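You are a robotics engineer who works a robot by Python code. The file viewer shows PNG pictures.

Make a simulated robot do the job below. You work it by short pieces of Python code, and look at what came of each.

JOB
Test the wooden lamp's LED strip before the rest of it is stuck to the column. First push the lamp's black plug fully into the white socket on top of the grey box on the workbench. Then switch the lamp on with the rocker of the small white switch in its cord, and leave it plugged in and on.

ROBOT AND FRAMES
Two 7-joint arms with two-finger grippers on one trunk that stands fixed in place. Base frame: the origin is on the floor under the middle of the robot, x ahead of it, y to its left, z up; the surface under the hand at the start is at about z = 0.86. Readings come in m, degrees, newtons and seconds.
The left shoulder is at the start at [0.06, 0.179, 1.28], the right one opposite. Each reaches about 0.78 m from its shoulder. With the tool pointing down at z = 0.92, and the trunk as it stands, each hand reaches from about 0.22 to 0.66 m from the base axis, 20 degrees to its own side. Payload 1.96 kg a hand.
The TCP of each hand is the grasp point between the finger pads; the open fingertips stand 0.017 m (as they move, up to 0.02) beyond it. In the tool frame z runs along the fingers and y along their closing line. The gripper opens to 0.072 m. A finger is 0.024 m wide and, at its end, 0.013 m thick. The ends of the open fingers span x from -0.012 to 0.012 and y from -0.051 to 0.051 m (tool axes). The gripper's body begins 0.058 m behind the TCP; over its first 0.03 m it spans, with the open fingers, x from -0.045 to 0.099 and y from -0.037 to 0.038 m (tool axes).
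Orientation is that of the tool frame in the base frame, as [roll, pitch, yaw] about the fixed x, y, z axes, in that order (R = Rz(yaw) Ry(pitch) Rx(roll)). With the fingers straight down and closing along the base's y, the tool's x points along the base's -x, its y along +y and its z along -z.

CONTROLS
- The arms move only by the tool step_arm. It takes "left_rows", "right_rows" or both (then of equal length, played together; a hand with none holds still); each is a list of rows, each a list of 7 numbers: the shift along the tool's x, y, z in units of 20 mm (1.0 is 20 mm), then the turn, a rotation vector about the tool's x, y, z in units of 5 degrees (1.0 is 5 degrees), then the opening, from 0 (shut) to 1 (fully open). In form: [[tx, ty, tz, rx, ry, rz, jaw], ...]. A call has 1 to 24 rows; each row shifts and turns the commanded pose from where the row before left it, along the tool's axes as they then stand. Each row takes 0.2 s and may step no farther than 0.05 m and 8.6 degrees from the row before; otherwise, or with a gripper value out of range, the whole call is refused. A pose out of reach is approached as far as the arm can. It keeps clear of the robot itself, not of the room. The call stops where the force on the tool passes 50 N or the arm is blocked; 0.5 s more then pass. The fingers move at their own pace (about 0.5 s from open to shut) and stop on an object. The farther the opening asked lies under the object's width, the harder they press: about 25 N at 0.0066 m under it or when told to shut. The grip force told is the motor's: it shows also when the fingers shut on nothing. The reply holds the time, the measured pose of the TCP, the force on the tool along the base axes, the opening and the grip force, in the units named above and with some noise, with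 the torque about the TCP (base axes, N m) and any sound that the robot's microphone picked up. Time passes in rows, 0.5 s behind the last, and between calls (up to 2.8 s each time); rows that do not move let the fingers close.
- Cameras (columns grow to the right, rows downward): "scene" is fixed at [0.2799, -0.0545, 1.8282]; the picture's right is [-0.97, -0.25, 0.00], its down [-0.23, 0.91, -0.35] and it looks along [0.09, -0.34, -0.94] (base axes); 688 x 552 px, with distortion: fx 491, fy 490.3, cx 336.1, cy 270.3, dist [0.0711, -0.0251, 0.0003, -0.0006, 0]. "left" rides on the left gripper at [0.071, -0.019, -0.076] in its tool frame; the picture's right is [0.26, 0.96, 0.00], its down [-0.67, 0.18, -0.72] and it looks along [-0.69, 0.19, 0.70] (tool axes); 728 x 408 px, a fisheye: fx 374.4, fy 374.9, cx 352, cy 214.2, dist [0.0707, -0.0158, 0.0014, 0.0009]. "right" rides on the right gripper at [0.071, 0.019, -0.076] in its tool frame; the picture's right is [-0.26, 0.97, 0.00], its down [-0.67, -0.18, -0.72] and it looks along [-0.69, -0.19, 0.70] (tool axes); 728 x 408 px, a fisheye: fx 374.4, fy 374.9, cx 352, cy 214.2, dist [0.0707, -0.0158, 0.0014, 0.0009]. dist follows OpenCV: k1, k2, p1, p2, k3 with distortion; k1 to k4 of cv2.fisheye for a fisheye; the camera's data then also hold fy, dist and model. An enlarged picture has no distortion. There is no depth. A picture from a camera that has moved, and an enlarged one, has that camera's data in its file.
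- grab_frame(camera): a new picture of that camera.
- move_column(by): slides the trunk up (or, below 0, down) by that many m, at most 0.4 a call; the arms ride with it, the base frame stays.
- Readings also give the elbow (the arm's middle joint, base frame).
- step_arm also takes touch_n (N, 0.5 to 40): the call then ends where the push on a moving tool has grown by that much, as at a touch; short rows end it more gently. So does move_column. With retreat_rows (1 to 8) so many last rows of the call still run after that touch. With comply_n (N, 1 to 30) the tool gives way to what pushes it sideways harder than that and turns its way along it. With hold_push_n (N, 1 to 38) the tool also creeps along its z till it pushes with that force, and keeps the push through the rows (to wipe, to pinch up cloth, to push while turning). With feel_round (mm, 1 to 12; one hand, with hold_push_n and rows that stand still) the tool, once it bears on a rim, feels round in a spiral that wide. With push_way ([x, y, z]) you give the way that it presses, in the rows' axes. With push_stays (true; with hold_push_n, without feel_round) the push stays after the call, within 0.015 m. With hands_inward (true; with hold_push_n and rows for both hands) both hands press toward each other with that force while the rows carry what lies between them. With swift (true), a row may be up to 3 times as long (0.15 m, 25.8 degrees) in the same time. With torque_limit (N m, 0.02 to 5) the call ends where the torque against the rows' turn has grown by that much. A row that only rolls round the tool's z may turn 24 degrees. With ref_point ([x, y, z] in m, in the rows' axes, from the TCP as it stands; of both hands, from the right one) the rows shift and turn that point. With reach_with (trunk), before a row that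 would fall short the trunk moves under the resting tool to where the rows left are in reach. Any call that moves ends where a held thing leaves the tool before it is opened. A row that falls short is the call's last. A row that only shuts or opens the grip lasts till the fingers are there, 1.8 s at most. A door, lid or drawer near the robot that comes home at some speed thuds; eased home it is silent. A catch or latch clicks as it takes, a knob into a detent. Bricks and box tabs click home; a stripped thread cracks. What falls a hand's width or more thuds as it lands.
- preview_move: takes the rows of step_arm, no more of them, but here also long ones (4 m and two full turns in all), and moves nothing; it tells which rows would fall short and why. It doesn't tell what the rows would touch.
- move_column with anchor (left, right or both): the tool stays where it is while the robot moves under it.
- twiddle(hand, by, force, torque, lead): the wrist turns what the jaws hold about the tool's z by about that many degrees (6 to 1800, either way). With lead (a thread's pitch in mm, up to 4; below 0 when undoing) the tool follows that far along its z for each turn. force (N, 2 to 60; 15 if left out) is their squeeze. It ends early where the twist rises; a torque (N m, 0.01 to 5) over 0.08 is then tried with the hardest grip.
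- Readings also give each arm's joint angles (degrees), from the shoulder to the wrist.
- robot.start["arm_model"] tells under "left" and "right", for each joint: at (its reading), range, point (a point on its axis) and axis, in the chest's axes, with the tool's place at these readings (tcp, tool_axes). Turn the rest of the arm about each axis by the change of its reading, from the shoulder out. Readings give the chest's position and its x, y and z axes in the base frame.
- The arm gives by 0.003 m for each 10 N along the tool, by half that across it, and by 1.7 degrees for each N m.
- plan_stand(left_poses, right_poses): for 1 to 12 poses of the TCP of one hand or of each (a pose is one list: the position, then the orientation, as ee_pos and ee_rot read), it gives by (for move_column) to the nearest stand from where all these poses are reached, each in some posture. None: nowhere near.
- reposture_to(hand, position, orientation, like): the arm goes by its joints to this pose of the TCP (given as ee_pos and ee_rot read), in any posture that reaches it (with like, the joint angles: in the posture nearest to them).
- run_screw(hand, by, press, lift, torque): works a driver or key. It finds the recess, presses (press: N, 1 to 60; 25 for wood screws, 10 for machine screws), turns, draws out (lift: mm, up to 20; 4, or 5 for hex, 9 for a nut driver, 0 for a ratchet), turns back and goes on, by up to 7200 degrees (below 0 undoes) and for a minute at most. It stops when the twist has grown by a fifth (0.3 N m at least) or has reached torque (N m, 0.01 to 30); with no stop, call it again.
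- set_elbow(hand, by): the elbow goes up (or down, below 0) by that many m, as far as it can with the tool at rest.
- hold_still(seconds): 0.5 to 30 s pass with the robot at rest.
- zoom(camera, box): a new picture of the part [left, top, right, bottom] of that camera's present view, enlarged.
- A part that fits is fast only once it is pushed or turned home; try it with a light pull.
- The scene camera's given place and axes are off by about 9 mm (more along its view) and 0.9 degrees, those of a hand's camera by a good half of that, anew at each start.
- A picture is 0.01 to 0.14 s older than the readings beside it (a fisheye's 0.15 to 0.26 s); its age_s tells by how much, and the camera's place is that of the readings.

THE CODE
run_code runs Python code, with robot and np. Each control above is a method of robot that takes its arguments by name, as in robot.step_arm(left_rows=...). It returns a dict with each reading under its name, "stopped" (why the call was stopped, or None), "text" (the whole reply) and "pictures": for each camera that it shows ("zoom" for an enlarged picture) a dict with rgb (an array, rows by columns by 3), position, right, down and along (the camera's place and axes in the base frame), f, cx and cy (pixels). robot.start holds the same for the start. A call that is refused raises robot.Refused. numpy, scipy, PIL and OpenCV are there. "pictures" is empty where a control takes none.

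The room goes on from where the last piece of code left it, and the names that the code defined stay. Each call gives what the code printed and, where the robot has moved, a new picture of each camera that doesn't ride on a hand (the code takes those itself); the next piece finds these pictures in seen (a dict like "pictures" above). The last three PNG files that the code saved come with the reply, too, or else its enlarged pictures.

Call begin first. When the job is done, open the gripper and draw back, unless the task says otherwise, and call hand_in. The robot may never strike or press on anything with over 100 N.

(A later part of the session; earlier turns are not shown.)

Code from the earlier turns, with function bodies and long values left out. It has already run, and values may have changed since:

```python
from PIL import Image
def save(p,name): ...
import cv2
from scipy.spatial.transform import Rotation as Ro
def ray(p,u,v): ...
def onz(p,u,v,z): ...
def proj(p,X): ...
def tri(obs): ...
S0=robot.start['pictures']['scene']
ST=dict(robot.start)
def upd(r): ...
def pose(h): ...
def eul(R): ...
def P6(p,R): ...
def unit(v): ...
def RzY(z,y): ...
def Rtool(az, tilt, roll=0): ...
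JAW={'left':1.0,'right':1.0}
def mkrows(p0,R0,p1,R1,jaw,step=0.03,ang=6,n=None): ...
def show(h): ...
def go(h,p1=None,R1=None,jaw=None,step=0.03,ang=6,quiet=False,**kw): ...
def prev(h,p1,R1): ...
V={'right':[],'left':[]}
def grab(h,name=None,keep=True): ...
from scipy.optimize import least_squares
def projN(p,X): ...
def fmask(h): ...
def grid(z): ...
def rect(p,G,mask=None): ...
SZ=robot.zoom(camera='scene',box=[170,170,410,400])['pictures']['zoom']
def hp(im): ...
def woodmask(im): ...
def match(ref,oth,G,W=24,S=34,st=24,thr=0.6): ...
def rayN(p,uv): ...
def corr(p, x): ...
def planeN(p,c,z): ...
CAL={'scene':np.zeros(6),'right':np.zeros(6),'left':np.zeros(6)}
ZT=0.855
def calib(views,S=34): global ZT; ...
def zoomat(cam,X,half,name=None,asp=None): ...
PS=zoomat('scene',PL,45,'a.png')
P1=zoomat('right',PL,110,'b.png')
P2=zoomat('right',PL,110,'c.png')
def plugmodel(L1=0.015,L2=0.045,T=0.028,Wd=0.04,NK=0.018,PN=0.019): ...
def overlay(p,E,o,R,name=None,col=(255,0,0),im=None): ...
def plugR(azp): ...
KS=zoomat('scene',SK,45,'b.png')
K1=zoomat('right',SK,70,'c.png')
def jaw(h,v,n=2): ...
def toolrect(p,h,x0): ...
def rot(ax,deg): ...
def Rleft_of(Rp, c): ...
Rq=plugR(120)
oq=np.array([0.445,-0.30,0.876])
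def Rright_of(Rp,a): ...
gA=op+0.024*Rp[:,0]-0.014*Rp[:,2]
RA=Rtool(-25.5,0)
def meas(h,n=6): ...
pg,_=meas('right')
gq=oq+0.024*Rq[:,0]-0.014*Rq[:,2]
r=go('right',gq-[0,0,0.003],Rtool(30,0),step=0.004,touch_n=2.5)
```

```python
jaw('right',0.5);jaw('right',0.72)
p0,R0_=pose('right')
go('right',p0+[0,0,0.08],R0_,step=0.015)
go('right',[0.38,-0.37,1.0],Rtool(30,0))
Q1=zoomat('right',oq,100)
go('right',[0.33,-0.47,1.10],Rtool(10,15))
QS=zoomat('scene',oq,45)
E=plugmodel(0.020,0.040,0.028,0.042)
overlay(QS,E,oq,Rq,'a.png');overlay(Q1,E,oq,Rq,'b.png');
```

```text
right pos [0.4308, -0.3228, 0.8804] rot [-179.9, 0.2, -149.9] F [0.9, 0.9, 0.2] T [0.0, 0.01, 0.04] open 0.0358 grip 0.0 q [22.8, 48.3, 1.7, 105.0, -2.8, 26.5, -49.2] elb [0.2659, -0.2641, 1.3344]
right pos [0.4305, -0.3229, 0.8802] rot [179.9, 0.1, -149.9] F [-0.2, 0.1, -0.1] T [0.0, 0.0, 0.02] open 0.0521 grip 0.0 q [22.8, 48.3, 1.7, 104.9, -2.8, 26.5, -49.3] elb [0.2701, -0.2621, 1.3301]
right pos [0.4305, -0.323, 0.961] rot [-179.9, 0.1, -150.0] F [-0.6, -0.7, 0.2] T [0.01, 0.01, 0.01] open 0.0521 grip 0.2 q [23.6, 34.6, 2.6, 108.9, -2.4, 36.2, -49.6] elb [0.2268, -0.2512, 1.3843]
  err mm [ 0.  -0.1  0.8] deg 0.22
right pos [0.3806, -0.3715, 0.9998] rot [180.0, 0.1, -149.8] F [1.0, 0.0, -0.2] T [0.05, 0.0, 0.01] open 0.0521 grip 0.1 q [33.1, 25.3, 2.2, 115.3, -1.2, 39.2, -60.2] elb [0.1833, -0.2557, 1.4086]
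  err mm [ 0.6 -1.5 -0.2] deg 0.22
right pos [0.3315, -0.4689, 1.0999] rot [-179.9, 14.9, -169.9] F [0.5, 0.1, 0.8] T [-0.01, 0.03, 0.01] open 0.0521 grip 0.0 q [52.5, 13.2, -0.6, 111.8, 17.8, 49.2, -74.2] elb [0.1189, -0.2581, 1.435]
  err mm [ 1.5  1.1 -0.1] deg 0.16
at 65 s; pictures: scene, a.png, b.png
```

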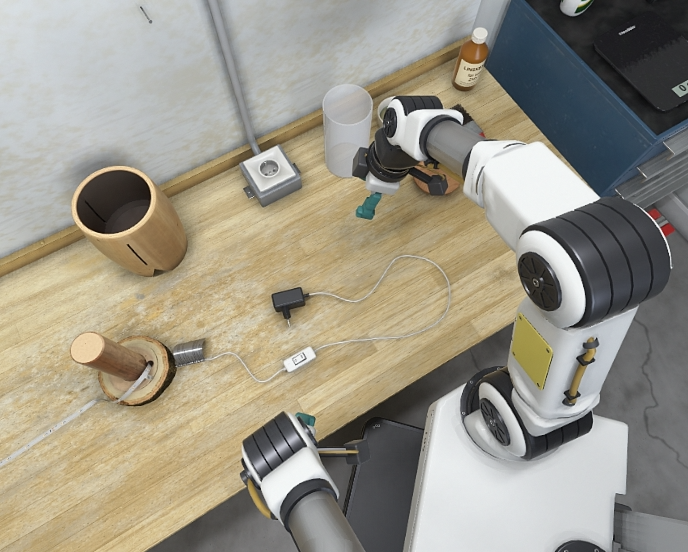

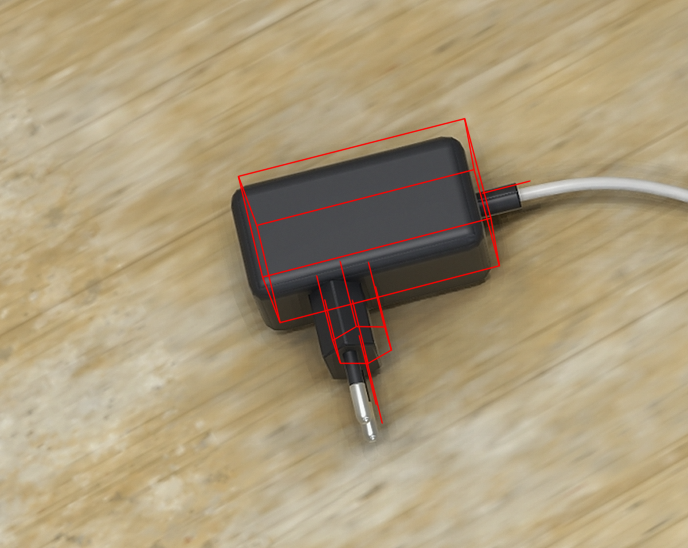

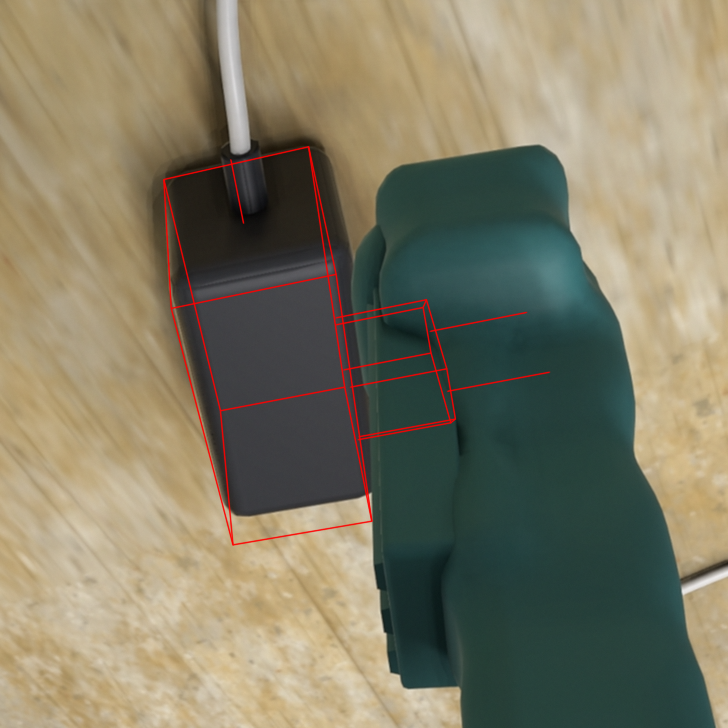

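```python
r=upd(robot.move_column(by=-0.1)); show('left');show('right');print(ST['chest position'],r['stopped'])
go('left',[0.36,-0.16,1.02],Rtool(-30,10)); grab('left','a.png')
go('left',[0.42,-0.21,1.0],Rtool(-60,15)); grab('left','b.png'); LQ1=zoomat('left',oq,90,'c.png')
```

```text
left pos [0.338, -0.0495, 0.9765] rot [179.9, 0.0, -180.0] F [0.6, -0.7, -0.2] T [0.0, -0.02, 0.0] open 0.072 grip 0.0 q [-36.9, 12.5, 2.7, 116.5, -0.8, 51.0, 40.1] elb [0.1334, 0.1223, 1.3348]
right pos [0.3324, -0.4687, 0.9994] rot [-179.8, 14.8, -169.8] F [0.0, -0.4, -0.3] T [-0.01, -0.01, 0.02] open 0.0521 grip 0.1 q [52.1, 13.3, -1.1, 111.8, 17.9, 49.2, -74.4] elb [0.1176, -0.2538, 1.3357]
[0.0007, -0.0012, 1.08] None
left pos [0.3577, -0.1583, 1.0193] rot [-179.8, 9.7, 150.0] F [-0.1, 0.0, 0.4] T [0.01, 0.0, -0.04] open 0.072 grip 0.0 q [-42.0, 20.1, 9.3, 98.1, -8.1, 52.9, 24.8] elb [0.1476, 0.0906, 1.3229]
  err mm [-2.3  1.7 -0.7] deg 0.36
left pos [0.4202, -0.2106, 1.0018] rot [179.9, 15.0, 120.0] F [-0.4, 1.0, -1.6] T [0.02, 0.03, 0.01] open 0.072 grip 0.0 q [-34.5, 35.2, 16.3, 80.5, -7.7, 50.7, -9.3] elb [0.207, 0.0667, 1.2818]
  err mm [ 0.2 -0.6  1.8] deg 0.1
at 72 s; pictures: scene, a.png, b.png, c.png
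```

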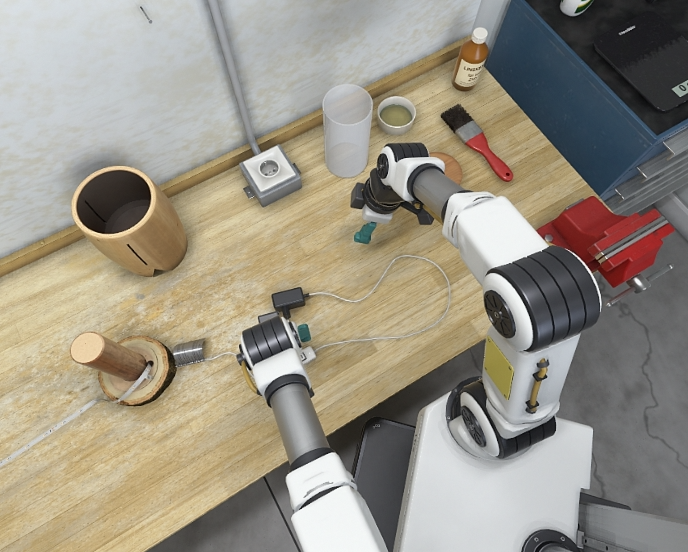

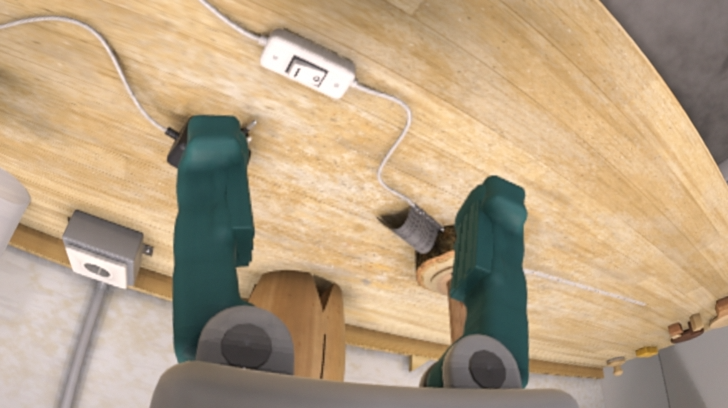

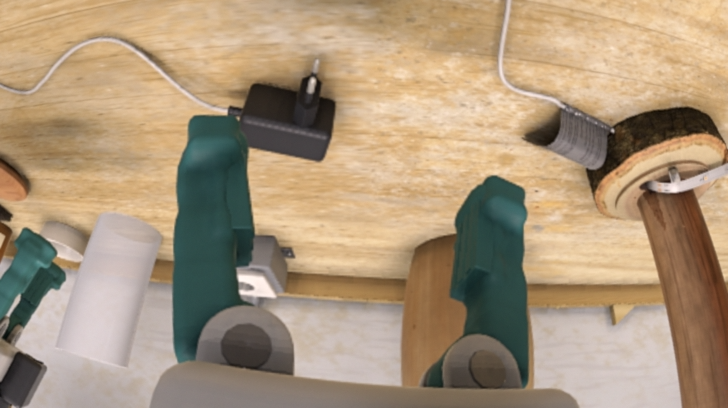

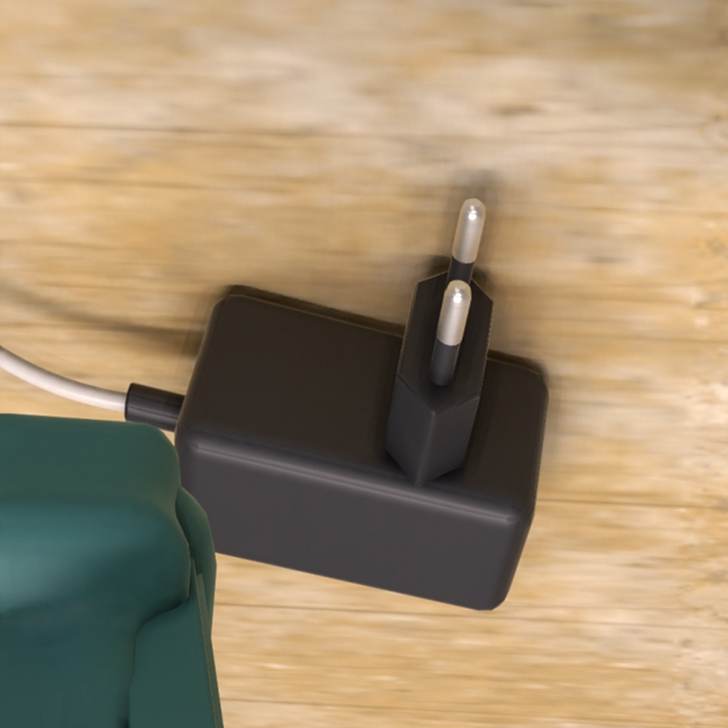

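```python
go('left',[0.44,-0.24,0.97],Rtool(-60,20)@Ro.from_euler('z',35,degrees=True).as_matrix()); grab('left')
go('left',[0.42,-0.22,0.97],Rtool(-60,15)@Ro.from_euler('z',-35,degrees=True).as_matrix()); grab('left')
go('left',[0.44,-0.26,1.03],Rtool(-50,25)); grab('left')
go('left',[0.43,-0.25,0.95],Rtool(-60,20)); grab('left')
views=[('scene',SZ)]+[('right',p) for p in V['right']]+[('left',p) for p in V['left']]
calib(views,S=20);calib(views,S=10)
```

```text
left pos [0.4404, -0.24, 0.9713] rot [168.3, 16.0, 83.3] F [-0.6, 0.8, 0.2] T [0.01, -0.02, 0.0] open 0.072 grip 0.0 q [-31.5, 43.8, 22.8, 74.9, -15.4, 44.8, -40.3] elb [0.2325, 0.0564, 1.2533]
  err mm [0.4 0.  1.3] deg 0.29
left pos [0.4189, -0.2205, 0.9683] rot [-171.4, 12.3, 155.8] F [0.1, -0.3, 0.3] T [0.02, 0.02, -0.04] open 0.072 grip 0.1 q [-41.5, 38.8, 7.8, 79.8, -2.2, 47.0, 23.2] elb [0.2044, 0.0446, 1.2694]
  err mm [-1.1 -0.5 -1.7] deg 0.18
left pos [0.44, -0.2587, 1.032] rot [-179.8, 25.2, 130.3] F [0.0, 0.0, 0.1] T [-0.01, 0.02, 0.01] open 0.072 grip 0.1 q [-41.4, 37.6, 11.4, 72.3, -9.2, 45.5, 4.3] elb [0.1987, 0.047, 1.2746]
  err mm [0.  1.3 2. ] deg 0.35
left pos [0.4317, -0.2516, 0.9505] rot [-179.9, 20.0, 120.5] F [-0.6, -0.3, 0.1] T [0.0, -0.03, 0.02] open 0.072 grip 0.0 q [-38.1, 44.8, 14.9, 75.1, -9.1, 41.5, -6.8] elb [0.2215, 0.0375, 1.2478]
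  err mm [ 1.7 -1.6  0.5] deg 0.48
matches 7215 [(0, 1, 93), (0, 2, 119), (0, 3, 118), (0, 4, 133), (0, 5, 101), (0, 6, 123), (0, 7, 64), (0, 8, 120), (0, 9, 105), (0, 10, 75), (0, 11, 107), (0, 12, 46), (0, 13, 93), (0, 14, 125), (0, 15, 121), (0, 16, 126), (0, 17, 84), (1, 2, 35), (1, 3, 76), (1, 4, 37), (1, 5, 31), (1, 6, 32), (1, 7, 100), (1, 8, 70), (1, 9, 18), (1, 11, 44), (1, 12, 36), (1, 13, 59), (1, 14, 21), (1, 15, 61), (1, 16, 31), (1, 17, 64), (2, 3, 61), (2, 4, 74), (2, 5, 19), (2, 6, 57), (2, 7, 30), (2, 8, 89), (2, 9, 64), (2, 10, 57), (2, 11, 70), (2, 13, 20), (2, 14, 41), (2, 15, 47), (2, 16, 50), (2, 17, 36), (3, 4, 35), (3, 5, 25), (3, 6, 16), (3, 7, 53), (3, 8, 27), (3, 9, 6), (3, 10, 16), (3, 11, 104), (3, 12, 36), (3, 13, 58), (3, 14, 42), (3, 15, 81), (3, 16, 55), (3, 17, 53), (4, 5, 35), (4, 6, 60), (4, 7, 44), (4, 8, 84), (4, 9, 59), (4, 10, 34), (4, 11, 46), (4, 12, 3), (4, 13, 43), (4, 14, 42), (4, 15, 22), (4, 16, 54), (4, 17, 63), (5, 6, 29), (5, 7, 34), (5, 8, 15), (5, 9, 23), (5, 10, 20), (5, 11, 26), (5, 12, 5), (5, 13, 17), (5, 14, 32), (5, 15, 12), (5, 16, 28), (5, 17, 28), (6, 7, 28), (6, 8, 51), (6, 9, 92), (6, 10, 20), (6, 11, 12), (6, 13, 22), (6, 14, 35), (6, 15, 21), (6, 16, 54), (6, 17, 36), (7, 8, 51), (7, 9, 19), (7, 11, 36), (7, 12, 22), (7, 13, 33), (7, 14, 6), (7, 15, 33), (7, 16, 20), (7, 17, 51), (8, 9, 57), (8, 10, 50), (8, 11, 49), (8, 12, 4), (8, 13, 38), (8, 14, 51), (8, 15, 39), (8, 16, 62), (8, 17, 38), (9, 10, 34), (9, 11, 9), (9, 12, 3), (9, 13, 28), (9, 14, 33), (9, 15, 15), (9, 16, 56), (9, 17, 44), (10, 11, 35), (10, 13, 3), (10, 14, 19), (10, 15, 12), (10, 16, 7), (10, 17, 14), (11, 12, 15), (11, 13, 42), (11, 14, 71), (11, 15, 69), (11, 16, 67), (11, 17, 33), (12, 13, 54), (12, 14, 16), (12, 15, 63), (12, 16, 10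), (12, 17, 43), (13, 14, 78), (13, 15, 60), (13, 16, 59), (13, 17, 80), (14, 15, 80), (14, 16, 118), (14, 17, 59), (15, 16, 94), (15, 17, 47), (16, 17, 67)]
scene [-1.2607 -8.5381  9.1482] [-0.703   0.1093  0.1483]
right [ 2.5551  1.2023 -5.2476] [-0.3285  0.2266 -0.3748]
left [-0.8044  0.3685 -5.8535] [ 0.3584 -0.5386  0.1227]
ZT 0.8595088706750942 med abs mm 0.6940349532192913 90% 1.8327766973172286
0 1 93 [ 1.1  -1.37]
0 2 119 [-0.29  0.05]
0 3 118 [-1.33  0.14]
0 4 133 [1.3  0.22]
0 5 101 [ 0.69 -0.12]
0 6 123 [0.08 0.98]
0 7 64 [ 0.37 -0.57]
0 8 120 [-0.24  0.33]
0 9 105 [ 0.89 -0.18]
0 10 75 [0.71 0.48]
0 11 107 [-1.45 -0.39]
0 12 46 [-1.24 -0.23]
0 13 93 [-0.25 -0.45]
0 14 125 [-0.2  -0.04]
0 15 121 [ 0.48 -0.05]
0 16 126 [-0.7   0.08]
0 17 84 [1.28 0.36]
matches 7281 [(0, 1, 89), (0, 2, 120), (0, 3, 116), (0, 4, 127), (0, 5, 98), (0, 6, 121), (0, 7, 69), (0, 8, 115), (0, 9, 102), (0, 10, 69), (0, 11, 103), (0, 12, 47), (0, 13, 89), (0, 14, 152), (0, 15, 124), (0, 16, 155), (0, 17, 85), (1, 2, 34), (1, 3, 71), (1, 4, 33), (1, 5, 31), (1, 6, 32), (1, 7, 99), (1, 8, 66), (1, 9, 19), (1, 11, 39), (1, 12, 34), (1, 13, 52), (1, 14, 29), (1, 15, 55), (1, 16, 33), (1, 17, 59), (2, 3, 64), (2, 4, 67), (2, 5, 17), (2, 6, 51), (2, 7, 32), (2, 8, 86), (2, 9, 60), (2, 10, 62), (2, 11, 74), (2, 13, 21), (2, 14, 49), (2, 15, 47), (2, 16, 71), (2, 17, 39), (3, 4, 30), (3, 5, 26), (3, 6, 16), (3, 7, 58), (3, 8, 25), (3, 9, 8), (3, 10, 22), (3, 11, 103), (3, 12, 37), (3, 13, 51), (3, 14, 54), (3, 15, 80), (3, 16, 54), (3, 17, 48), (4, 5, 32), (4, 6, 54), (4, 7, 37), (4, 8, 84), (4, 9, 56), (4, 10, 32), (4, 11, 43), (4, 12, 3), (4, 13, 44), (4, 14, 48), (4, 15, 21), (4, 16, 67), (4, 17, 66), (5, 6, 28), (5, 7, 34), (5, 8, 13), (5, 9, 22), (5, 10, 17), (5, 11, 28), (5, 12, 6), (5,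 13, 18), (5, 14, 49), (5, 15, 14), (5, 16, 32), (5, 17, 28), (6, 7, 29), (6, 8, 50), (6, 9, 89), (6, 10, 17), (6, 11, 14), (6, 13, 25), (6, 14, 38), (6, 15, 20), (6, 16, 55), (6, 17, 36), (7, 8, 51), (7, 9, 19), (7, 11, 31), (7, 12, 23), (7, 13, 31), (7, 14, 14), (7, 15, 31), (7, 16, 20), (7, 17, 53), (8, 9, 54), (8, 10, 46), (8, 11, 47), (8, 12, 5), (8, 13, 41), (8, 14, 52), (8, 15, 41), (8, 16, 70), (8, 17, 41), (9, 10, 29), (9, 11, 8), (9, 12, 4), (9, 13, 28), (9, 14, 35), (9, 15, 16), (9, 16, 56), (9, 17, 43), (10, 11, 35), (10, 13, 3), (10, 14, 21), (10, 15, 11), (10, 16, 26), (10, 17, 13), (11, 12, 15), (11, 13, 47), (11, 14, 76), (11, 15, 65), (11, 16, 66), (11, 17, 35), (12, 13, 59), (12, 14, 16), (12, 15, 58), (12, 16, 10), (12, 17, 43), (13, 14, 77), (13, 15, 54), (13, 16, 59), (13, 17, 78), (14, 15, 86), (14, 16, 122), (14, 17, 47), (15, 16, 98), (15, 17, 42), (16, 17, 62)]
scene [ 0.1122 -8.8458  9.1108] [-0.722   0.03    0.1596]
right [ 2.4545  1.0957 -5.3274] [-0.3544  0.2475 -0.3551]
left [-0.7228  0.3361 -5.913 ] [ 0.3449 -0.5437  0.1159]
ZT 0.8595484375154828 med abs mm 0.7030483651119246 90% 1.8575469162932563
0 1 89 [ 0.98 -1.33]
0 2 120 [-0.37 -0.06]
0 3 116 [-1.36  0.01]
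0 4 127 [1.16 0.15]
0 5 98 [ 0.57 -0.05]
0 6 121 [-0.02  0.93]
0 7 69 [ 0.23 -0.65]
0 8 115 [-0.25  0.43]
0 9 102 [ 0.93 -0.14]
0 10 69 [1.03 0.67]
0 11 103 [-1.46 -0.32]
0 12 47 [-1.21 -0.25]
0 13 89 [-0.11 -0.39]
0 14 152 [-0.13 -0.05]
0 15 124 [ 0.56 -0.04]
0 16 155 [-0.74 -0.09]
0 17 85 [1.22 0.44]
at 81 s; pictures: scene
```

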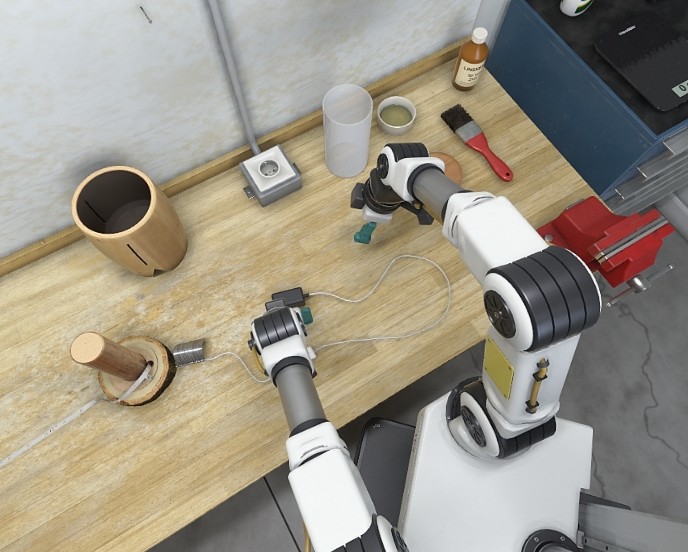

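```python
go('right',[0.37,-0.48,0.90],Rtool(-30,0),jaw=0.5)
zs=[]
for i in range(3):
    r=go('right',[0.37,-0.48,0.868],Rtool(-30,0),step=0.002,touch_n=2,quiet=True)
    upd(robot.hold_still(seconds=0.6));show('right');zs.append(ST['right_ee_pos'][2])
    go('right',[0.37,-0.48,0.888],Rtool(-30,0),quiet=True)
print(zs)
go('right',[0.33,-0.47,1.0],Rtool(10,15),jaw=0.8)
```

```text
right pos [0.3714, -0.4797, 0.8974] rot [179.9, 0.1, 149.9] F [-0.3, -0.6, 0.2] T [-0.01, 0.02, -0.01] open 0.0356 grip 0.1 q [35.1, 35.2, -11.1, 99.6, 9.0, 45.9, -20.4] elb [0.2057, -0.2883, 1.2813]
  err mm [ 1.4  0.3 -2.6] deg 0.17
STOPPED stopped in row 11 (right hand): the force on the tool changed by as much as was asked; the commanded pose now lies on the row's line, as far along as the tool got
right pos [0.3695, -0.4813, 0.881] rot [179.9, 0.0, 149.9] F [-0.1, 1.4, 1.9] T [-0.03, 0.05, -0.02] open 0.0356 grip 0.3 q [35.6, 37.7, -10.7, 99.6, 9.5, 43.4, -21.0] elb [0.2158, -0.2972, 1.2746]
STOPPED stopped in row 6 (right hand): the force on the tool changed by as much as was asked; the commanded pose now lies on the row's line, as far along as the tool got
right pos [0.3703, -0.4796, 0.8809] rot [-179.8, -0.3, 150.0] F [-1.4, 0.0, 1.1] T [0.02, 0.01, 0.05] open 0.0353 grip 0.1 q [35.1, 37.7, -10.9, 99.5, 9.2, 43.8, -20.4] elb [0.2138, -0.2931, 1.2752]
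STOPPED stopped in row 6 (right hand): the force on the tool changed by as much as was asked; the commanded pose now lies on the row's line, as far along as the tool got
right pos [0.3687, -0.4801, 0.8795] rot [180.0, 0.0, 150.0] F [1.2, 0.0, 0.8] T [-0.02, 0.0, 0.06] open 0.0353 grip 0.1 q [35.7, 37.5, -10.6, 99.8, 9.5, 43.4, -21.1] elb [0.2114, -0.2918, 1.274]
[0.881, 0.8809, 0.8795]
right pos [0.3293, -0.4704, 1.0009] rot [-179.7, 15.2, -169.8] F [0.9, 0.2, -1.0] T [0.01, 0.02, 0.02] open 0.0575 grip 0.1 q [53.6, 12.9, 0.1, 112.3, 18.0, 49.0, -74.9] elb [0.116, -0.2523, 1.3358]
  err mm [-0.7 -0.4  0.9] deg 0.37
at 95 s; pictures: scene
```

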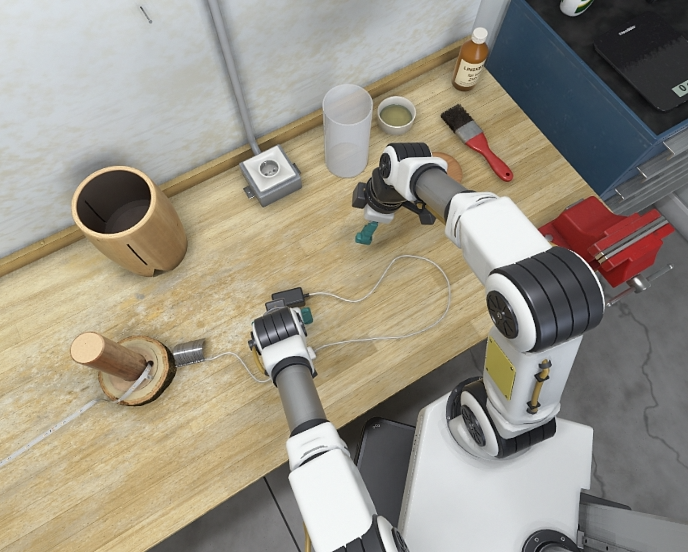

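```python
from scipy.sparse import lil_matrix
OLD={k:v.copy() for k,v in CAL.items()}
def calib2(views,S=10):
    global ZT
    G=grid(ZT);cs=[corr(p,CAL[h]) for h,p in views]
    ims=[rect(c,G,None if h=='scene' else fmask(h)) for c,(h,p) in zip(cs,views)]
    M=[]
    for j in range(1,len(views)):
        m=match(ims[0],ims[j],G,S=S,st=20)
        if len(m)>=5:
            A=np.array([a for a,b in m]);B=np.array([b for a,b in m])
            M.append((0,j,rayN(cs[0],projN(cs[0],A)),rayN(cs[j],projN(cs[j],B))))
    ix={'scene':0,'right':6,'left':12};n=len(views)
    def cams(x):
        cs=[]
        for k,(h,p) in enumerate(views):
            c=corr(p,x[ix[h]:ix[h]+6])
            if k:
                e=x[19+6*(k-1):25+6*(k-1)];D=Ro.from_rotvec(e[3:]).as_matrix()
                c['position']=p['tcp']+e[:3]+D@(c['position']-p['tcp'])
                for a in('right','down','along'):c[a]=D@c[a]
            cs.append(c)
        return cs
    sig=np.array([.006]*3+[.01]*3+([.003]*3+[.006]*3)*2+[.0007]+([.0009]*3+[.0022]*3)*(n-1));x0=np.zeros(len(sig));x0[18]=.860
    def res(x):
        cs=cams(x)
        r=np.concatenate([((planeN(cs[i],a,x[18])-planeN(cs[j],b,x[18]))[:,:2]/0.0005).ravel() for i,j,a,b in M])
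        r=np.sign(r)*np.sqrt(2*(np.sqrt(1+r*r)-1))
        return np.concatenate([r,(x-x0)/sig])
    xi=x0.copy();xi[:18]=np.r_[CAL['scene'],CAL['right'],CAL['left']]
    s=least_squares(res,xi,x_scale=0.003)
    sd=np.sqrt(np.diag(np.linalg.inv(s.jac.T@s.jac)))
    for h in ix: CAL[h]=s.x[ix[h]:ix[h]+6];print(h,CAL[h][:3]*1000,np.degrees(CAL[h][3:]),'sd',sd[ix[h]:ix[h]+3]*1000,np.degrees(sd[ix[h]+3:ix[h]+6]))
    ZT=s.x[18];r=res(s.x)[:-len(sig)]*0.5;print('ZT',ZT,'med abs mm',np.median(abs(r)))
    e=s.x[19:].reshape(-1,6);print(np.column_stack([e[:,:3]*1000,np.degrees(e[:,3:])]).round(2))
calib2(views)
```

```text
scene [ 5.6329  0.3113 14.6707] [-0.1984 -0.2872  0.1623] sd [1.1447 1.0966 2.6331] [0.0589 0.0637 0.1246]
right [ 2.5638  1.5547 -5.2744] [-0.3132  0.1869 -0.3987] sd [0.4828 0.5805 0.753 ] [0.0422 0.0988 0.101 ]
left [-2.0269 -0.973  -4.5131] [ 0.1603 -0.4257  0.0417] sd [0.7158 0.7118 0.8388] [0.0554 0.1245 0.0802]
ZT 0.8598268835473556 med abs mm 0.10206479349716843
[[ 0.67 -1.05 -0.46 -0.09 -0.1  -0.04]
 [-0.68  0.36  0.95  0.01  0.05 -0.05]
 [-0.77  0.3  -1.01 -0.03  0.01  0.08]
 [ 0.55 -0.09 -0.    0.09 -0.13 -0.04]
 [ 0.53  0.39  1.44  0.07 -0.04  0.01]
 [-0.22  0.79 -0.54  0.02 -0.12  0.08]
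 [ 0.27 -0.4   0.02 -0.07  0.01 -0.  ]
 [-0.19  0.04 -0.5   0.04 -0.07 -0.02]
 [ 1.13 -0.01 -0.11 -0.07  0.08  0.02]
 [-0.6   0.91  0.72 -0.08 -0.11 -0.  ]
 [-0.56 -0.22 -0.32 -0.01  0.12 -0.02]
 [-1.5  -0.46  0.15 -0.02  0.08 -0.06]
 [-0.58  0.16  0.62 -0.03 -0.   -0.07]
 [ 0.33  0.09  0.46 -0.03 -0.06 -0.1 ]
 [ 0.26  0.    0.52  0.01  0.1  -0.04]
 [-0.03 -0.44 -1.17  0.03 -0.02 -0.08]
 [ 1.49 -0.24 -0.18 -0.09 -0.01  0.29]]
at 95 s; pictures: none, as the robot has not moved
```

```python
C1={'scene':np.r_[np.array([-2.9074,5.4786,13.6691])/1000,np.radians([-0.0177,0.164,-0.2995])],'right':np.r_[np.array([2.8976,-1.7381,-2.9738])/1000,np.radians([-0.3759,0.3842,-0.7349])],'left':np.zeros(6)}
def recorr(q,h):
    x=C1[h];C=np.column_stack([q['right'],q['down'],q['along']])@Ro.from_rotvec(x[3:]).as_matrix().T
    r=dict(q);r['position']=q['position']-C@x[:3];r['right'],r['down'],r['along']=C.T
    return corr(r,CAL[h])
PS,KS,QS=[recorr(q,'scene') for q in(PS,KS,QS)];P1,P2,K1,Q1=[recorr(q,'right') for q in(P1,P2,K1,Q1)];LQ1=recorr(LQ1,'left')
SC=corr(S0,CAL['scene'])
print(tri([(PS,232,418),(P1,595,202),(P2,617,541)]),tri([(PS,236,443),(P1,575,149),(P2,609,479)]),tri([(PS,507,408),(P1,130,162),(P2,620,124)]),sep='\n')
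print('rim',tri([(KS,351,320),(K1,401,328)]));print('clip',tri([(KS,323,274),(K1,390,388)]))
print('now up',tri([(QS,366,421),(LQ1,458,290)]),'lo',tri([(QS,372,440),(LQ1,472,207)]),'sr',tri([(QS,520,196),(LQ1,128,402),(Q1,240,150)]))
jaw('left',0.45)
LQ2=zoomat('left',oq+[0,0,.005],110,'a.png')
```

```text
(array([ 0.4165, -0.3703,  0.8906]), [0.0004, 0.001, 0.0007])
(array([ 0.4163, -0.3703,  0.8719]), [0.0004, 0.0011, 0.0007])
(array([ 0.3481, -0.395 ,  0.8799]), [0.0006, 0.0015, 0.001])
rim (array([ 0.5601, -0.5757,  0.9139]), [0.0, 0.0])
clip (array([ 0.5725, -0.5885,  0.9127]), [0.0001, 0.0001])
now up (array([ 0.4282, -0.2646,  0.8904]), [0.0008, 0.0008]) lo (array([ 0.4281, -0.2644,  0.8719]), [0.0006, 0.0006]) sr (array([ 0.4081, -0.3369,  0.8766]), [0.0007, 0.002, 0.0015])
left pos [0.4308, -0.2512, 0.9507] rot [-179.8, 19.9, 120.0] F [-0.3, -0.6, -0.4] T [0.01, 0.0, -0.02] open 0.0319 grip 0.2 q [-38.1, 45.0, 15.1, 74.8, -9.1, 41.9, -7.3] elb [0.2231, 0.0377, 1.248]
at 96 s; pictures: scene, a.png
```

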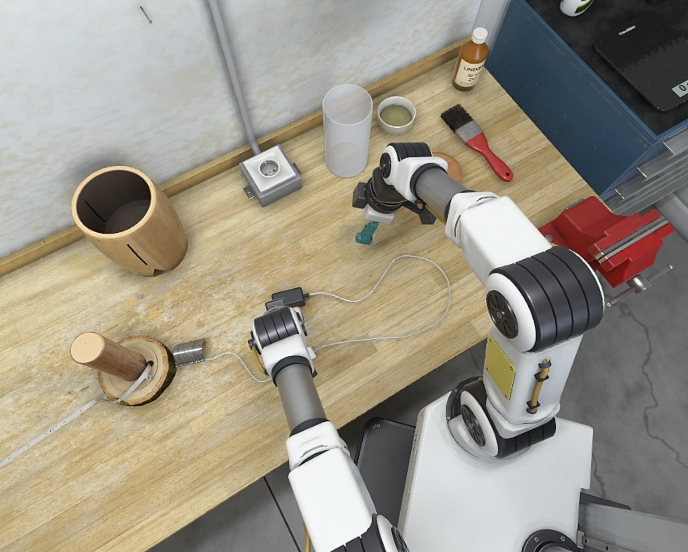

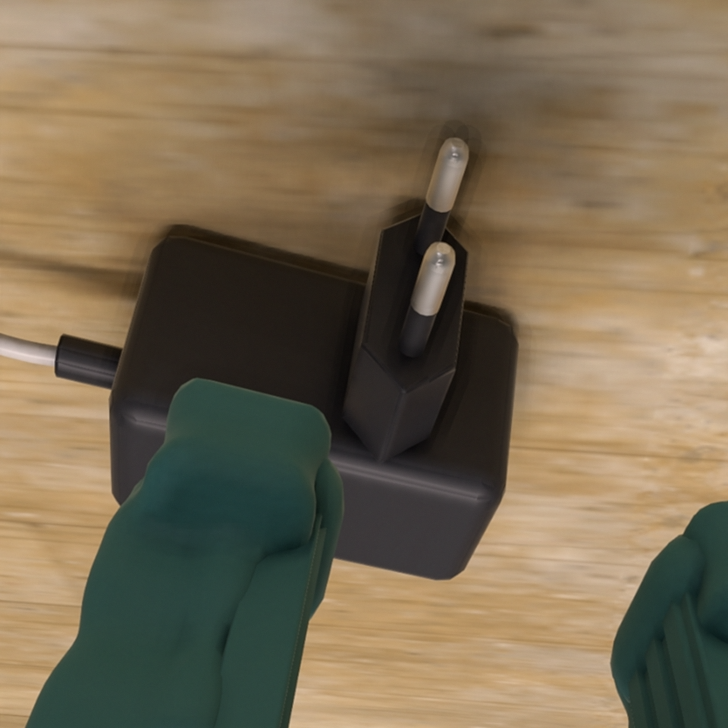

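```python
SOCK=np.array([0.5601,-0.5757,0.9139])
print(tri([(QS,366,421),(LQ1,458,290),(LQ2,440,253)]),tri([(QS,372,440),(LQ1,472,207),(LQ2,456,149)]))
Rq=plugR(120.3);oq=np.array([0.4282,-0.2645,0.881])-0.0365*Rq[:,2];print(oq)
E=plugmodel(0.020,0.040,0.030,0.042)
def sheet(ims,name,h=520,cols=2):
    t=[cv2.resize(i,(int(i.shape[1]*h/i.shape[0]),h),interpolation=cv2.INTER_AREA) for i in ims]
    rows=[np.hstack(t[i:i+cols]) for i in range(0,len(t),cols)];W=max(r.shape[1] for r in rows)
    Image.fromarray(np.vstack([np.pad(r,((0,0),(0,W-r.shape[1]),(0,0))) for r in rows])).save(name)
sheet([overlay(P,E,oq,Rq) for P in (QS,LQ1,LQ2,Q1)],'a.png',h=600)
```

```text
(array([ 0.4281, -0.2647,  0.8905]), [0.0007, 0.0009, 0.0003]) (array([ 0.428 , -0.2643,  0.8723]), [0.0005, 0.0007, 0.0002])
[ 0.4466 -0.296   0.881 ]
at 96 s; pictures: a.png
```

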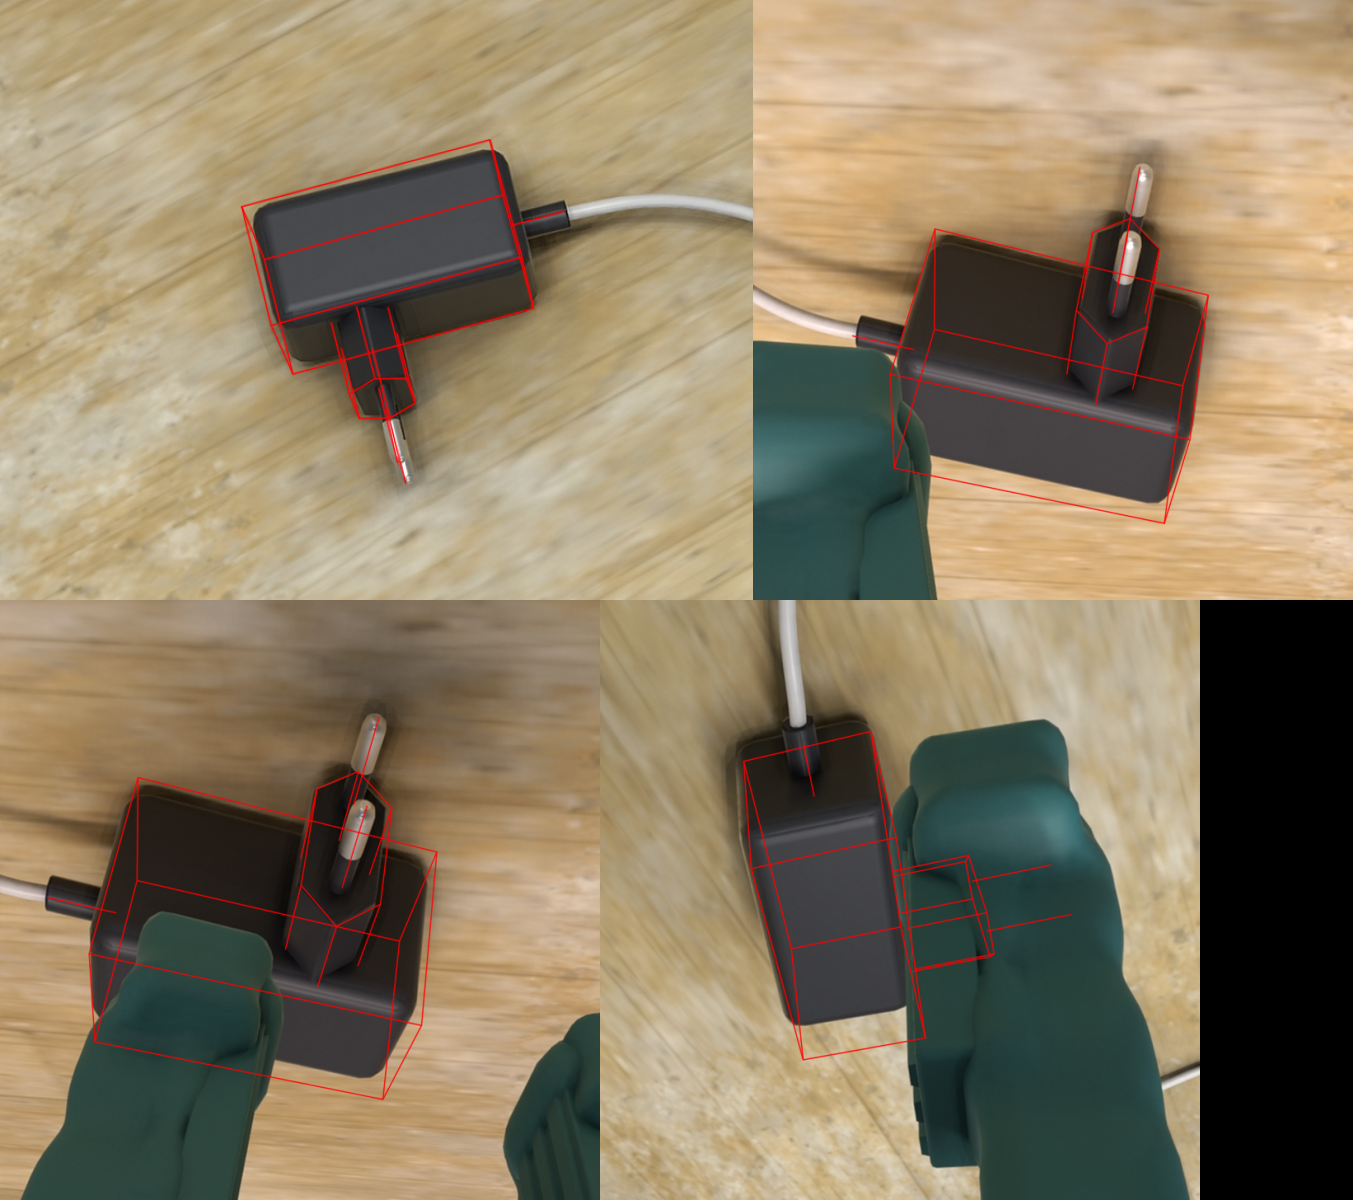

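```python
EST={}
def reset_est(h): p,R=pose(h);EST[h]=[p,R,1.0]
def fuse(h,p1,R1,q):
    v=EST[h][2]+q;K=v/(v+1.0);p,R=pose(h)
    EST[h]=[p1+K*(p-p1),R1@Ro.from_rotvec(K*Ro.from_matrix(R1.T@R).as_rotvec()).as_matrix(),v*(1-K)]
def sounds(r):
    for l in r['text'].split('\n'):
        if any(k in l.lower() for k in('sound','heard','click','thud','micro')): print('  >>',l)
def go(h,p1=None,R1=None,jaw=None,step=0.03,ang=6,quiet=False,**kw):
    p0,R0,_=EST[h]
    p1=p0 if p1 is None else np.array(p1,float); R1=R0 if R1 is None else R1
    if jaw is not None: JAW[h]=jaw
    rows=mkrows(p0,R0,p1,R1,JAW[h],step,ang)
    for i in range(0,len(rows),24):
        r=upd(robot.step_arm(**{h+'_rows':rows[i:i+24]},**kw));sounds(r)
        if r['stopped']: print('STOPPED',r['stopped']);break
    p,R=pose(h)
    if r['stopped'] or np.linalg.norm(p-p1)>0.006: reset_est(h)
    else: fuse(h,p1,R1,0.03+(np.linalg.norm(p1-p0)/0.15)**2+(Ro.from_matrix(R0.T@R1).magnitude()/0.7)**2)
    if not quiet:
        show(h);print('  err mm',(p-p1)*1000,'est',EST[h][0],'deg',round(np.degrees(Ro.from_matrix(R.T@R1).magnitude()),2))
    return r
reset_est('left');reset_est('right')
RL=Rleft_of(Rq,20);gL=oq+0.0168*Rq[:,2]+[0,0,0.004];print(gL)
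go('left',gL-0.045*RL[:,2],RL)
go('left',gL-0.025*RL[:,2],RL,step=0.005,touch_n=3)
L3=zoomat('left',oq+[0,0,.005],120);overlay(L3,E,oq,Rq,'a.png');
```

```text
[ 0.4381 -0.2815  0.885 ]
left pos [0.4319, -0.2698, 0.9296] rot [179.7, 20.0, 120.4] F [0.8, -0.5, -0.8] T [-0.03, -0.04, -0.04] open 0.0319 grip 0.1 q [-40.8, 49.6, 13.7, 70.9, -10.3, 40.8, -5.0] elb [0.227, 0.0232, 1.2283]
  err mm [ 1.5259 -1.5795  2.3138] est [ 0.4312 -0.269   0.9285] deg 0.35
left pos [0.4334, -0.2744, 0.9076] rot [179.7, 20.0, 120.4] F [-0.5, -0.5, 0.8] T [0.02, 0.01, 0.03] open 0.0319 grip 0.0 q [-41.5, 53.2, 13.2, 68.6, -10.7, 39.5, -4.8] elb [0.2287, 0.0185, 1.2121]
  err mm [-0.4252 -0.2736 -0.8923] est [ 0.4337 -0.2742  0.9082] deg 0.35
at 98 s; pictures: scene, a.png
```

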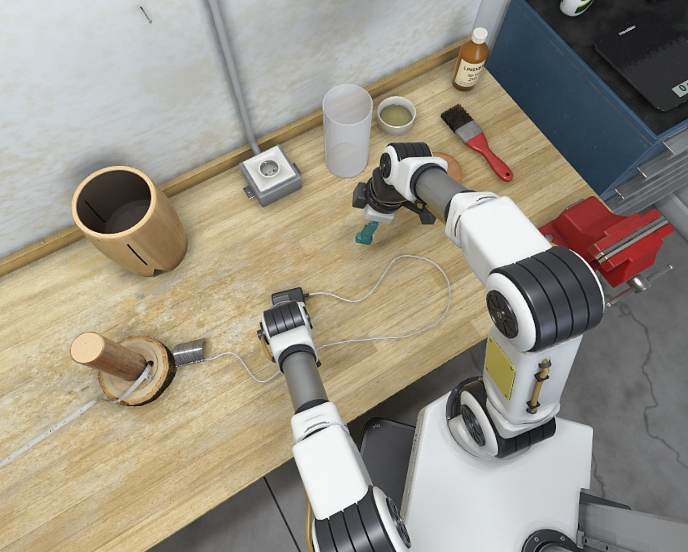

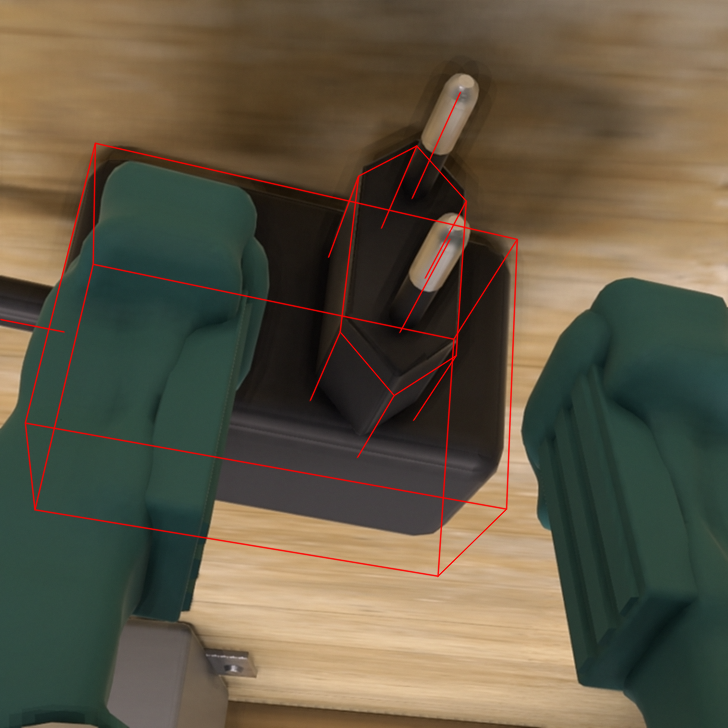

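```python
def jaw(h,v,n=2):
    JAW[h]=v;r=upd(robot.step_arm(**{h+'_rows':[[0,0,0,0,0,0,v]]*n}));sounds(r);fuse(h,EST[h][0],EST[h][1],0.02);show(h);return r
r=go('left',gL,RL,step=0.003,touch_n=3)
grab('left','a.png',keep=False)
if not r['stopped']:
    jaw('left',0.25);jaw('left',0.0,3);p=grab('left','b.png',keep=False);show('left')
```

```text
left pos [0.4366, -0.2824, 0.8848] rot [180.0, 20.0, 120.1] F [0.5, 0.0, 0.4] T [0.06, 0.02, 0.01] open 0.0319 grip 0.0 q [-42.2, 57.5, 13.0, 65.1, -10.9, 38.7, -5.0] elb [0.2371, 0.0084, 1.199]
  err mm [-1.5392 -0.8911 -0.2   ] est [ 0.4377 -0.2818  0.8849] deg 0.2
left pos [0.437, -0.2807, 0.8859] rot [-179.9, 19.9, 120.2] F [-0.1, 0.3, -0.1] T [-0.02, -0.03, -0.02] open 0.0182 grip 0.0 q [-42.1, 57.4, 13.1, 65.2, -10.9, 38.7, -5.1] elb [0.2371, 0.0084, 1.199]
left pos [0.4367, -0.2809, 0.8857] rot [-179.9, 20.3, 120.2] F [0.3, 0.5, -0.6] T [0.02, 0.02, -0.02] open 0.0135 grip 25.6 q [-41.9, 57.3, 13.2, 65.7, -10.8, 38.0, -5.2] elb [0.2357, 0.0081, 1.1993]
left pos [0.4368, -0.2809, 0.8857] rot [-179.9, 20.3, 120.2] F [0.0, -0.2, -0.5] T [0.01, 0.01, -0.01] open 0.0135 grip 24.8 q [-41.9, 57.3, 13.2, 65.7, -10.8, 38.0, -5.2] elb [0.2357, 0.0081, 1.1993]
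at 104 s; pictures: scene, a.png, b.png
```

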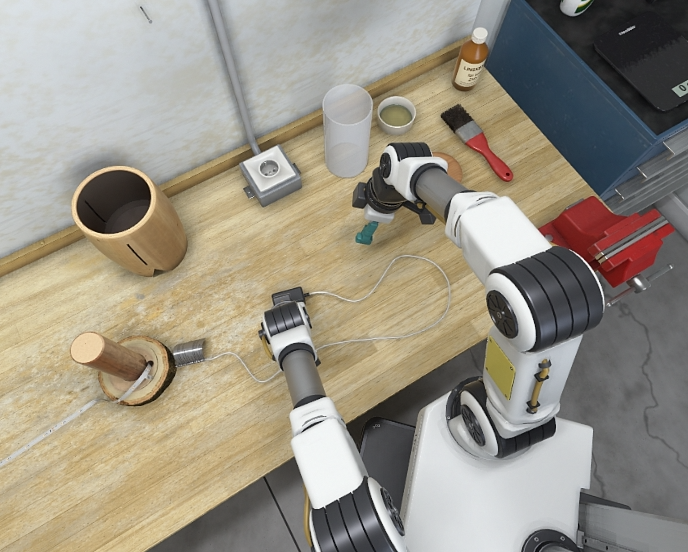

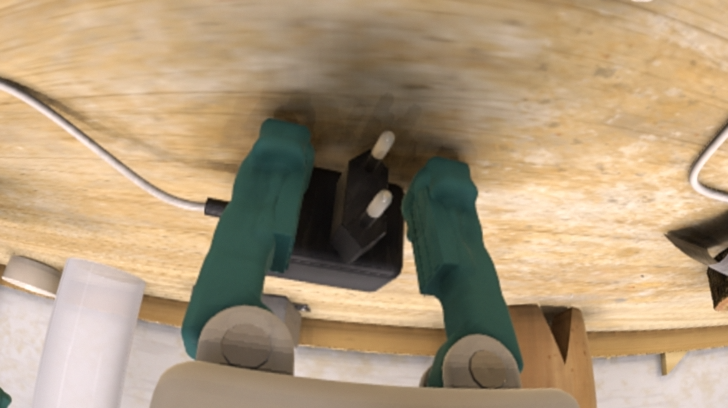

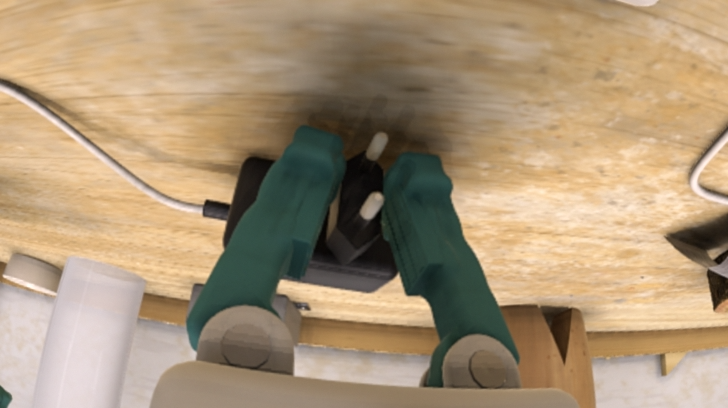

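```python
pL,RLm,_=EST['left']
oL=RLm.T@(oq-pL);RpL=RLm.T@Rq;print(oL,RpL)
go('left',pL+[0,0,0.02],RL,step=0.004)
grab('left','a.png',keep=False)
def prev(h,p1,R1):
    p0,R0,_=EST[h]
    rows=mkrows(p0,R0,np.array(p1,float),R1,JAW[h],0.05,8)
    if len(rows)>24: rows=mkrows(p0,R0,np.array(p1,float),R1,JAW[h],n=24)
    print(h,robot.preview_move(**{h+'_rows':rows})['text'])
oh=np.array([0.45,-0.28,0.99]);Rh=rot(Rq[:,0],60)@Rq
RLh=Rh@RpL.T;pLh=oh-RLh@oL;print(pLh,eul(RLh),RLh[:,2])
prev('left',pLh,RLh)
RRh=Rright_of(Rh,38);pRh=oh-0.018*Rh[:,2];print(pRh,RRh[:,2])
prev('right',pRh-0.08*RRh[:,2],RRh);prev('right',pRh,RRh)
```

```text
[-0.0148  0.0006  0.0099] [[-0.0012 -0.3427  0.9394]
 [-1.     -0.0006 -0.0016]
 [ 0.0011 -0.9394 -0.3427]]
left pos [0.4371, -0.2816, 0.9057] rot [-180.0, 20.1, 120.2] F [0.7, -0.3, -1.4] T [0.05, 0.01, 0.01] open 0.0135 grip 24.6 q [-41.7, 55.1, 13.6, 65.5, -10.5, 40.5, -5.4] elb [0.2321, 0.012, 1.2062]
  err mm [-0.2519 -0.2117  0.4202] est [ 0.4373 -0.2814  0.9054] deg 0.14
[ 0.4432 -0.2696  0.9772] [np.float64(179.66269102245272), np.float64(80.04255658539736), np.float64(119.89111563469305)] [ 0.4959 -0.851  -0.1729]
left every row is in reach
[ 0.4545 -0.2878  1.0056] [ 0.3328  0.6508 -0.6824]
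right right hand would fall short: row 2, 3, 4, 5 (row 2: joint 6 at its end (1 is at the shoulder); short by 0.029 m and 7.0 degrees; another posture of the arm reaches the last pose; with reach_with the robot looks for a place from which the rows are in reach)
right right hand would fall short: row 5 (row 5: the arm would meet the other arm; short by 0.03 m and 5.0 degrees; the last pose is in reach with the trunk moved by 0.05 m; with reach_with the robot looks for a place from which the rows are in reach)
at 106 s; pictures: scene, a.png
```

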